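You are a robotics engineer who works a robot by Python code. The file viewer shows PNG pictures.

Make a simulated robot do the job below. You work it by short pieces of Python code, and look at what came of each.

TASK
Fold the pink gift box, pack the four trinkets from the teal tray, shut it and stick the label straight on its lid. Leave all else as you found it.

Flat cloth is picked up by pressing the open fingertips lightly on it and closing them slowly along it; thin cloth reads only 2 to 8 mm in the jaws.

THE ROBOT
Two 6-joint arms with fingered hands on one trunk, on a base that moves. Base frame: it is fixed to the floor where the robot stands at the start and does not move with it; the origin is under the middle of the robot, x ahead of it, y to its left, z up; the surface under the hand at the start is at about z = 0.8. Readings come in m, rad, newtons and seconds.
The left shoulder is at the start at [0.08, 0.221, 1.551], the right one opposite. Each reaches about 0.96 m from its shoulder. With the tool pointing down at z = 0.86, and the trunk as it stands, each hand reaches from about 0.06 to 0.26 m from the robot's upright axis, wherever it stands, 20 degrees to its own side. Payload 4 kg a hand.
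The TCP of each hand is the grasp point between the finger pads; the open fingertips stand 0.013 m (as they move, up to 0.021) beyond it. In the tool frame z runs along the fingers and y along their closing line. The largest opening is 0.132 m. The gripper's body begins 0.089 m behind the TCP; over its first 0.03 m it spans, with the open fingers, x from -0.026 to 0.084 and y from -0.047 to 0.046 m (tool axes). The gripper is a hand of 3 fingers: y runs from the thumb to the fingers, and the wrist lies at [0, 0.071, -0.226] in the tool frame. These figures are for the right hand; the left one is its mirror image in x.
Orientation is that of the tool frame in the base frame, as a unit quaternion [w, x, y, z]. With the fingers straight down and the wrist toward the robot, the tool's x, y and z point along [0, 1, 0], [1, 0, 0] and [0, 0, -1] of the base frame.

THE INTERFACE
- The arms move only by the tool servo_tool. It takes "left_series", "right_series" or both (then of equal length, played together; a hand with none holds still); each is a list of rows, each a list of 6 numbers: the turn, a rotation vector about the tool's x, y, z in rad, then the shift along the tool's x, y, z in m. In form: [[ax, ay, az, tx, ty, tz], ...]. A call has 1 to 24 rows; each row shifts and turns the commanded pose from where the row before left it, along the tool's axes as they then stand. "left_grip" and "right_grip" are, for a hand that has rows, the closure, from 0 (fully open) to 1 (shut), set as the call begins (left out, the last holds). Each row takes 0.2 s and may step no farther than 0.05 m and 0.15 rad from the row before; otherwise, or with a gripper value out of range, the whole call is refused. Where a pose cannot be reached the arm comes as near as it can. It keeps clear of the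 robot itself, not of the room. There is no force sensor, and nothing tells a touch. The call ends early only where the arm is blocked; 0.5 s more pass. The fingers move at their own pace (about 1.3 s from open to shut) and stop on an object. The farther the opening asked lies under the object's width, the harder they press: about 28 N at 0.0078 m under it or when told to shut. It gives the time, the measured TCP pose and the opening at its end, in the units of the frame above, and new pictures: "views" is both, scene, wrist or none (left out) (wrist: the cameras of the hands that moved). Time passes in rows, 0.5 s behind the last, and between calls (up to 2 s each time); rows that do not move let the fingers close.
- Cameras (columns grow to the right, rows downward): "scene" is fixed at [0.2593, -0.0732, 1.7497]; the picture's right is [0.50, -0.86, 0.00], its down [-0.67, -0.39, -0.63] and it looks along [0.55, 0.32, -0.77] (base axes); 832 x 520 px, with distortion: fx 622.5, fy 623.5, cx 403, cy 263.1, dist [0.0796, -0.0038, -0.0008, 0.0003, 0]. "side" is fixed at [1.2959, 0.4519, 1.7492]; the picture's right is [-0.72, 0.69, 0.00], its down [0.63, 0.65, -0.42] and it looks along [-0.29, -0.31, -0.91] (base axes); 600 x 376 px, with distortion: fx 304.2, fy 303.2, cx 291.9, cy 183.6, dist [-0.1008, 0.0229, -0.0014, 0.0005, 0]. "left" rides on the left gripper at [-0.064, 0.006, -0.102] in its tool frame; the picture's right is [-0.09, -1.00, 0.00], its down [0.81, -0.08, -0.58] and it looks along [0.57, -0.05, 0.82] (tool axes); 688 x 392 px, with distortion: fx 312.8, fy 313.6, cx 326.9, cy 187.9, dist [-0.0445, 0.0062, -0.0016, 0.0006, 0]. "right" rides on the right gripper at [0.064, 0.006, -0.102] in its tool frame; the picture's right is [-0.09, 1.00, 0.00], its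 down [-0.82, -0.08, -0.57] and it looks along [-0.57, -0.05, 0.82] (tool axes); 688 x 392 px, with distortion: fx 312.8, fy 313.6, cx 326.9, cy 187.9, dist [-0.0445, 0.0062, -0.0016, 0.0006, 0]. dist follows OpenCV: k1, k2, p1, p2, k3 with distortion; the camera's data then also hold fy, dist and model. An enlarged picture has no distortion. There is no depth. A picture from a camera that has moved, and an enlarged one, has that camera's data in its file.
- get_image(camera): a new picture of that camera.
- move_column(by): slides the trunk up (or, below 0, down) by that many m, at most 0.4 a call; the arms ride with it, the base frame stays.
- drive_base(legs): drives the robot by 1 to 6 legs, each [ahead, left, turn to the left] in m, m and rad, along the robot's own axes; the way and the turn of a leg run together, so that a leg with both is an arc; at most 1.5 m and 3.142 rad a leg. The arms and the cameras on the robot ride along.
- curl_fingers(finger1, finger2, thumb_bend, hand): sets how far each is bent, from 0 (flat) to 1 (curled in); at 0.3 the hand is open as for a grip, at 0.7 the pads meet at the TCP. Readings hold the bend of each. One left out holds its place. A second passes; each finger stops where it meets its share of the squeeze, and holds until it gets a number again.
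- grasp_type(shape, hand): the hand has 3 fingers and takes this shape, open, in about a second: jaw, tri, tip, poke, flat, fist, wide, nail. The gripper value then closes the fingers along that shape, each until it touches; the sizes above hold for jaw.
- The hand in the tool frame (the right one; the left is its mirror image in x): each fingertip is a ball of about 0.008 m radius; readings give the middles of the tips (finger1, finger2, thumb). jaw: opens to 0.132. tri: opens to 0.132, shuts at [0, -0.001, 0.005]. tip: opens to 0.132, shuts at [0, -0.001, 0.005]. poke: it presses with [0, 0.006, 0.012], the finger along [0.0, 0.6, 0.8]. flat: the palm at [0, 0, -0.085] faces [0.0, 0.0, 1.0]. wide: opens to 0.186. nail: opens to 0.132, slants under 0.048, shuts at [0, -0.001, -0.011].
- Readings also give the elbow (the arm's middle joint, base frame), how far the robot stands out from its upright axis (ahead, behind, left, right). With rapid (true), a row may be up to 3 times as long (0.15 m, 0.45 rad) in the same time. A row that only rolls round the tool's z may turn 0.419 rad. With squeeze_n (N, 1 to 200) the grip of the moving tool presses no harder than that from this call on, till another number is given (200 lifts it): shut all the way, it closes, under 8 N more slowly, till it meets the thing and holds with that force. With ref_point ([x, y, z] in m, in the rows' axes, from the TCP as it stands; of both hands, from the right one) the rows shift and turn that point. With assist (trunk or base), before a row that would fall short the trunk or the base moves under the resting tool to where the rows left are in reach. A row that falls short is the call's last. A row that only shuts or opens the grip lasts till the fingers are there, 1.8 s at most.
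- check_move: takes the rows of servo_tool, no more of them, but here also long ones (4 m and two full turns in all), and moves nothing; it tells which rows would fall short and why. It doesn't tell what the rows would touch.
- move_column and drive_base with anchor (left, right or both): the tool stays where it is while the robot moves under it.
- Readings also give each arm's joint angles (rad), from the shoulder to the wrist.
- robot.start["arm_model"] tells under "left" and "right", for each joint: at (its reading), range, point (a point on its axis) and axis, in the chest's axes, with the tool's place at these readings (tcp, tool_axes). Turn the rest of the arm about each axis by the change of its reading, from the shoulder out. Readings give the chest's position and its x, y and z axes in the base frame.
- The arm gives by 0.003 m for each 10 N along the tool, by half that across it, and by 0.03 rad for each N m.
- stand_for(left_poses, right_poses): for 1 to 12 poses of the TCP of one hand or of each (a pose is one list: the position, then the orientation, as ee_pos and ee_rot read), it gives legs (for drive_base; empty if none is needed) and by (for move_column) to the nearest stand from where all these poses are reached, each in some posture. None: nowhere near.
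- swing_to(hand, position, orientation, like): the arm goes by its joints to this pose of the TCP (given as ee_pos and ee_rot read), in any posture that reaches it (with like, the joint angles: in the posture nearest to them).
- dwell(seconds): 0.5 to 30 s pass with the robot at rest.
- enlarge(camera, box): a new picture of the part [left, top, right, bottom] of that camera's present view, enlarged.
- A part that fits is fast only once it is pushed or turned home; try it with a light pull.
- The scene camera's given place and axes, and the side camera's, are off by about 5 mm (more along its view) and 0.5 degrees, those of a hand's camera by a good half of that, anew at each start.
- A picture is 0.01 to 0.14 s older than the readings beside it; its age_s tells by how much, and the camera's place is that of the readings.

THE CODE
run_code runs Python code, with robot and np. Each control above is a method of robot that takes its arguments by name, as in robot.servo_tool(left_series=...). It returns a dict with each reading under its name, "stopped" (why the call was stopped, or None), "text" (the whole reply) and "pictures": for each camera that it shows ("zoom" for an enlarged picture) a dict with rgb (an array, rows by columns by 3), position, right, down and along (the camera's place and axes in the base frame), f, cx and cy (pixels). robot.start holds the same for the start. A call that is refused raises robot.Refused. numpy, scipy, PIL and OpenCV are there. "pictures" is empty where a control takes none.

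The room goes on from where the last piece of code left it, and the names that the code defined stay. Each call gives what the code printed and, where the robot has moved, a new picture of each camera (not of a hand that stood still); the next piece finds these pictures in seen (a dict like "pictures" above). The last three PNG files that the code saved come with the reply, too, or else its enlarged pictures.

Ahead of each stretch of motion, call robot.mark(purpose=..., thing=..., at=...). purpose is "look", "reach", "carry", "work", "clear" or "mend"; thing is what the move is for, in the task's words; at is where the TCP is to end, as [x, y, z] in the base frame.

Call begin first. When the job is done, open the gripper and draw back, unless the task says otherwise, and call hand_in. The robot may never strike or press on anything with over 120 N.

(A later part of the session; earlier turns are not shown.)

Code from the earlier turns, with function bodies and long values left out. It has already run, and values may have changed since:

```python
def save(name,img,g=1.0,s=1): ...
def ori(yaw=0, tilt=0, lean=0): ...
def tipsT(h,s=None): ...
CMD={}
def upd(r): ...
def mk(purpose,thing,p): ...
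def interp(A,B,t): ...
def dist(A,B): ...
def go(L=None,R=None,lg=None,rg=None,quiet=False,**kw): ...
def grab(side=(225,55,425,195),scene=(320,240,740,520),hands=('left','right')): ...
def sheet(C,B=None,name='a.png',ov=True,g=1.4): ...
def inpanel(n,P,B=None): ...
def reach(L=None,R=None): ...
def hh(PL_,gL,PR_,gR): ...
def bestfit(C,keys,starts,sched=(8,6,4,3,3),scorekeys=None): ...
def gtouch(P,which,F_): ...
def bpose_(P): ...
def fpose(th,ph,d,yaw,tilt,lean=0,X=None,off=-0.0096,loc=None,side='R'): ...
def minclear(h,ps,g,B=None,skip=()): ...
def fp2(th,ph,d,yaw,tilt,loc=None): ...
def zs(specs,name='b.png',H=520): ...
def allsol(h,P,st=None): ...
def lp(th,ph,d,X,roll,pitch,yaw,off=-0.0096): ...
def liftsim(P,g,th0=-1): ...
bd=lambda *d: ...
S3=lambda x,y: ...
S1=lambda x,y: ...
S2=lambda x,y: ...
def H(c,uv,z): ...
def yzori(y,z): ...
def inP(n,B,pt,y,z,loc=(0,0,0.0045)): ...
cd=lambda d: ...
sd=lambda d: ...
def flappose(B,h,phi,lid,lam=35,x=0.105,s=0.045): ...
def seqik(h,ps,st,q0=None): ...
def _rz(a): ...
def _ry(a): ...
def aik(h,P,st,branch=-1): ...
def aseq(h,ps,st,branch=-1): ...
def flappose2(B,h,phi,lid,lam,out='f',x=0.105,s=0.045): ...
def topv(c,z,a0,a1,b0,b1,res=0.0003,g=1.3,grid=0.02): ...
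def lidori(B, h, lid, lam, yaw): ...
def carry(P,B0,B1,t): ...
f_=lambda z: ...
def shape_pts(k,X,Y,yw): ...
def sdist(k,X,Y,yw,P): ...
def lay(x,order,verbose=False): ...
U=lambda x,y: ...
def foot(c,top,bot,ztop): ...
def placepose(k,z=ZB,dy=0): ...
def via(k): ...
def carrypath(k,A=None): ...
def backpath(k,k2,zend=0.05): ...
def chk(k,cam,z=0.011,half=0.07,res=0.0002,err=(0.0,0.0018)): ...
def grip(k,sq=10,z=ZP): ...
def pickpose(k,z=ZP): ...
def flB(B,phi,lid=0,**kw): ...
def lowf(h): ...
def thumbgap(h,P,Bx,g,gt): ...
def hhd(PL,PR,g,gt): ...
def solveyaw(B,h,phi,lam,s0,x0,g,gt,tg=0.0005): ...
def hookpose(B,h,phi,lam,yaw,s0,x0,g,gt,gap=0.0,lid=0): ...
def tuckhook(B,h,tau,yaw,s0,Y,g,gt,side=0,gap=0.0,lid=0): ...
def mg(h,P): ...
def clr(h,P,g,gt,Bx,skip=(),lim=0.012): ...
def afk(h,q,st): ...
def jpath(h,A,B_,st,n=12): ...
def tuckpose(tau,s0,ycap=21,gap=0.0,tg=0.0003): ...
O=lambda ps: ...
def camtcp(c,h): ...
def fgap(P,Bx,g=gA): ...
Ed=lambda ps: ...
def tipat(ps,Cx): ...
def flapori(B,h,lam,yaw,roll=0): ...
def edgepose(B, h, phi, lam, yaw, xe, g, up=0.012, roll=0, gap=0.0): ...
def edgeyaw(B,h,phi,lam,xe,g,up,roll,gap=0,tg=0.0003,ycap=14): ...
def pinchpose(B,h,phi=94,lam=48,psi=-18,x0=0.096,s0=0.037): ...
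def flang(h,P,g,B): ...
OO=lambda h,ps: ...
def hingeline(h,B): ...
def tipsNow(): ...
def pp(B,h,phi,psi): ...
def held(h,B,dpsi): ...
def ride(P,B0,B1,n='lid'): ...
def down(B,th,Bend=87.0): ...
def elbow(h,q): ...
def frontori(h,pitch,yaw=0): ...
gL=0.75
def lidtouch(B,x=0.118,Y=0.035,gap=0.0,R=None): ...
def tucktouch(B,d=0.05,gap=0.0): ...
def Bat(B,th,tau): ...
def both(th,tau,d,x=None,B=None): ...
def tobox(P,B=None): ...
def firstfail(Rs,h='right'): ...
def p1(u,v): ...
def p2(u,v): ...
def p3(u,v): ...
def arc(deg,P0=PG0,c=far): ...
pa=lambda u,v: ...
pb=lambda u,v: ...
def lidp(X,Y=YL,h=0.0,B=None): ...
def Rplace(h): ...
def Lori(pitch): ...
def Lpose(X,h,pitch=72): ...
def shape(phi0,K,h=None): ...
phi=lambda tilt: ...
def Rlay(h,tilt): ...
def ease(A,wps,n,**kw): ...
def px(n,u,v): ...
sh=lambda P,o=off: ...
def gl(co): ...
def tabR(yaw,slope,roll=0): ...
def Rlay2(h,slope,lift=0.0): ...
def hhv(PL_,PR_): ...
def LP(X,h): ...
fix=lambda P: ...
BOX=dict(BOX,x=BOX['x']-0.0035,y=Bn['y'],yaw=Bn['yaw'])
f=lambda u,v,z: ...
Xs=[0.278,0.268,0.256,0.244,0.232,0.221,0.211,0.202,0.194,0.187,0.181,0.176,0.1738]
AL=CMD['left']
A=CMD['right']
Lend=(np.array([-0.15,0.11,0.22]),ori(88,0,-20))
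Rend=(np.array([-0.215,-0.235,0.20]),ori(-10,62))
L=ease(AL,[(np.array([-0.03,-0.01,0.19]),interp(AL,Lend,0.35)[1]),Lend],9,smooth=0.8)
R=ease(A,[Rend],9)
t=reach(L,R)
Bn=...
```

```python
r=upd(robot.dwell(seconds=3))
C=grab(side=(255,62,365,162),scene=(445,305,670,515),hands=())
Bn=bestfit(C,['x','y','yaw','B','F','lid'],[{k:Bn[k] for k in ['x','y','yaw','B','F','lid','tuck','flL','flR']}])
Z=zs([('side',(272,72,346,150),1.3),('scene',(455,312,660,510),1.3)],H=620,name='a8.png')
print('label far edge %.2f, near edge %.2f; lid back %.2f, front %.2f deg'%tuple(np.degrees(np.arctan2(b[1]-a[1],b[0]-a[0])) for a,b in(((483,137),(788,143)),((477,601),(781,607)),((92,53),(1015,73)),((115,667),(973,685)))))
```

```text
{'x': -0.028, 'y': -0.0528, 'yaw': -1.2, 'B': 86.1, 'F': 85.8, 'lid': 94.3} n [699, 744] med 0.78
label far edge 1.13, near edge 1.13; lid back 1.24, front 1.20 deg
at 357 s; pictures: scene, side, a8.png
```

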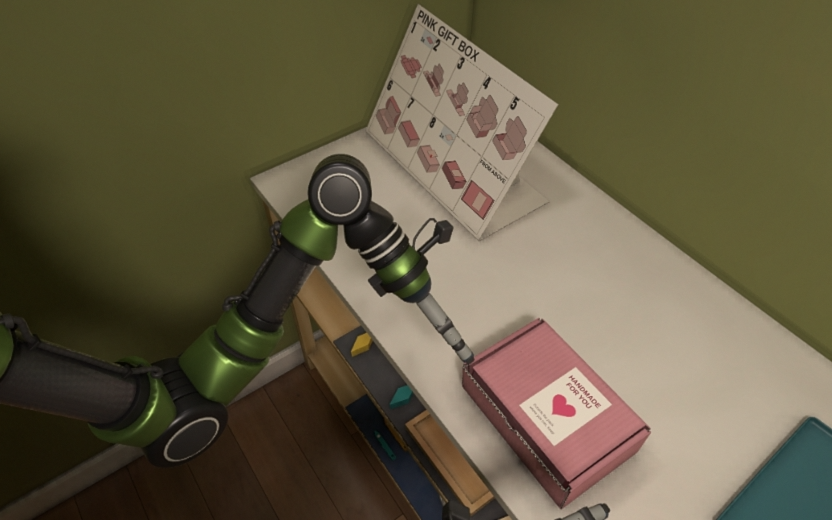

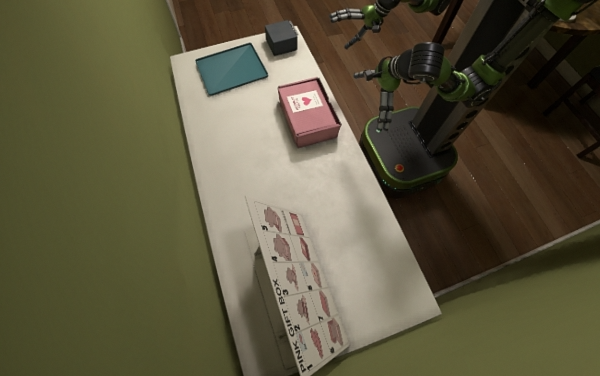

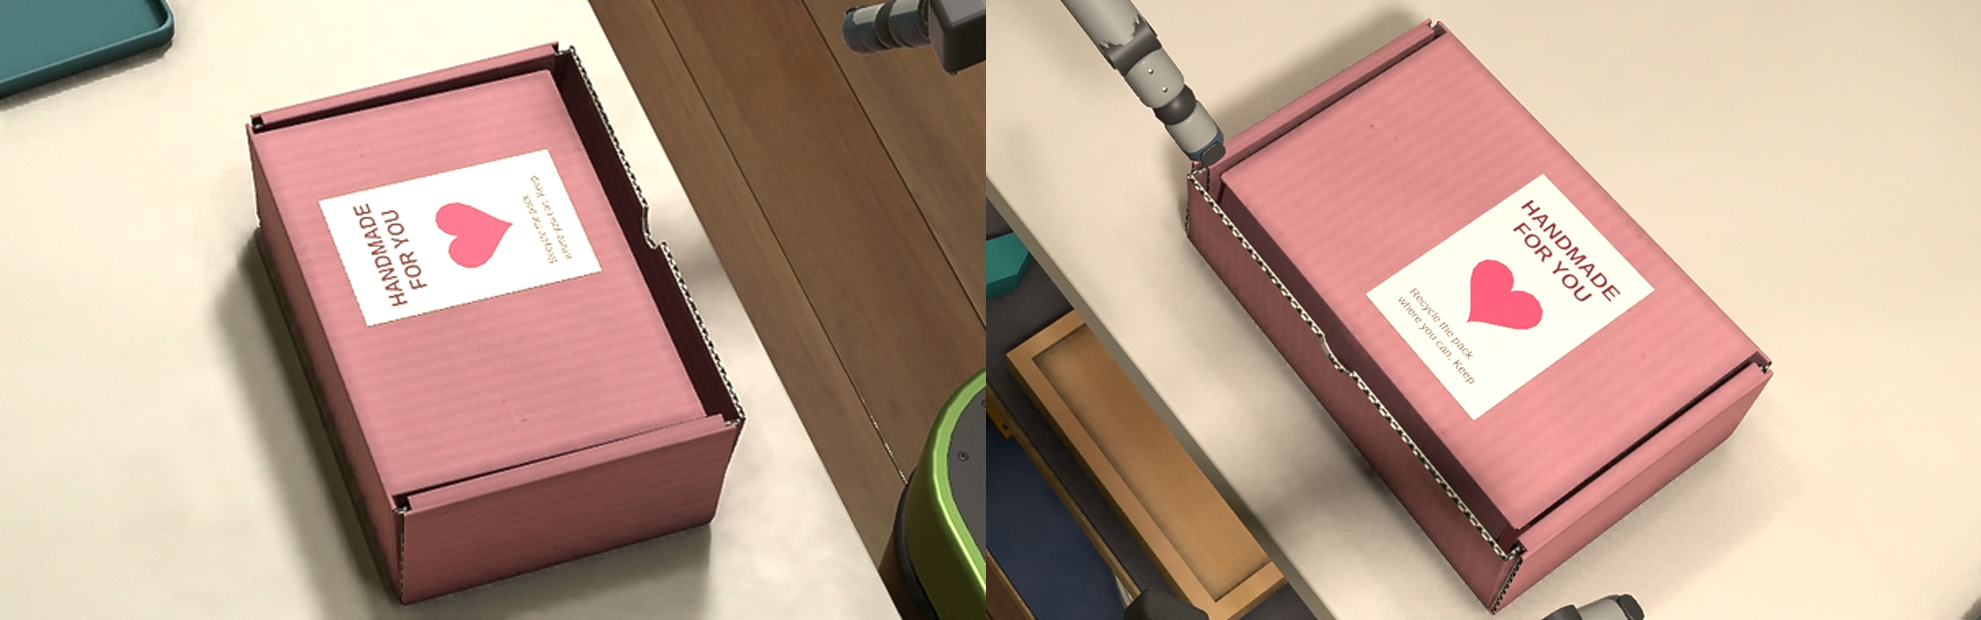

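Request:
hand_in()

```text
Handed in.
```

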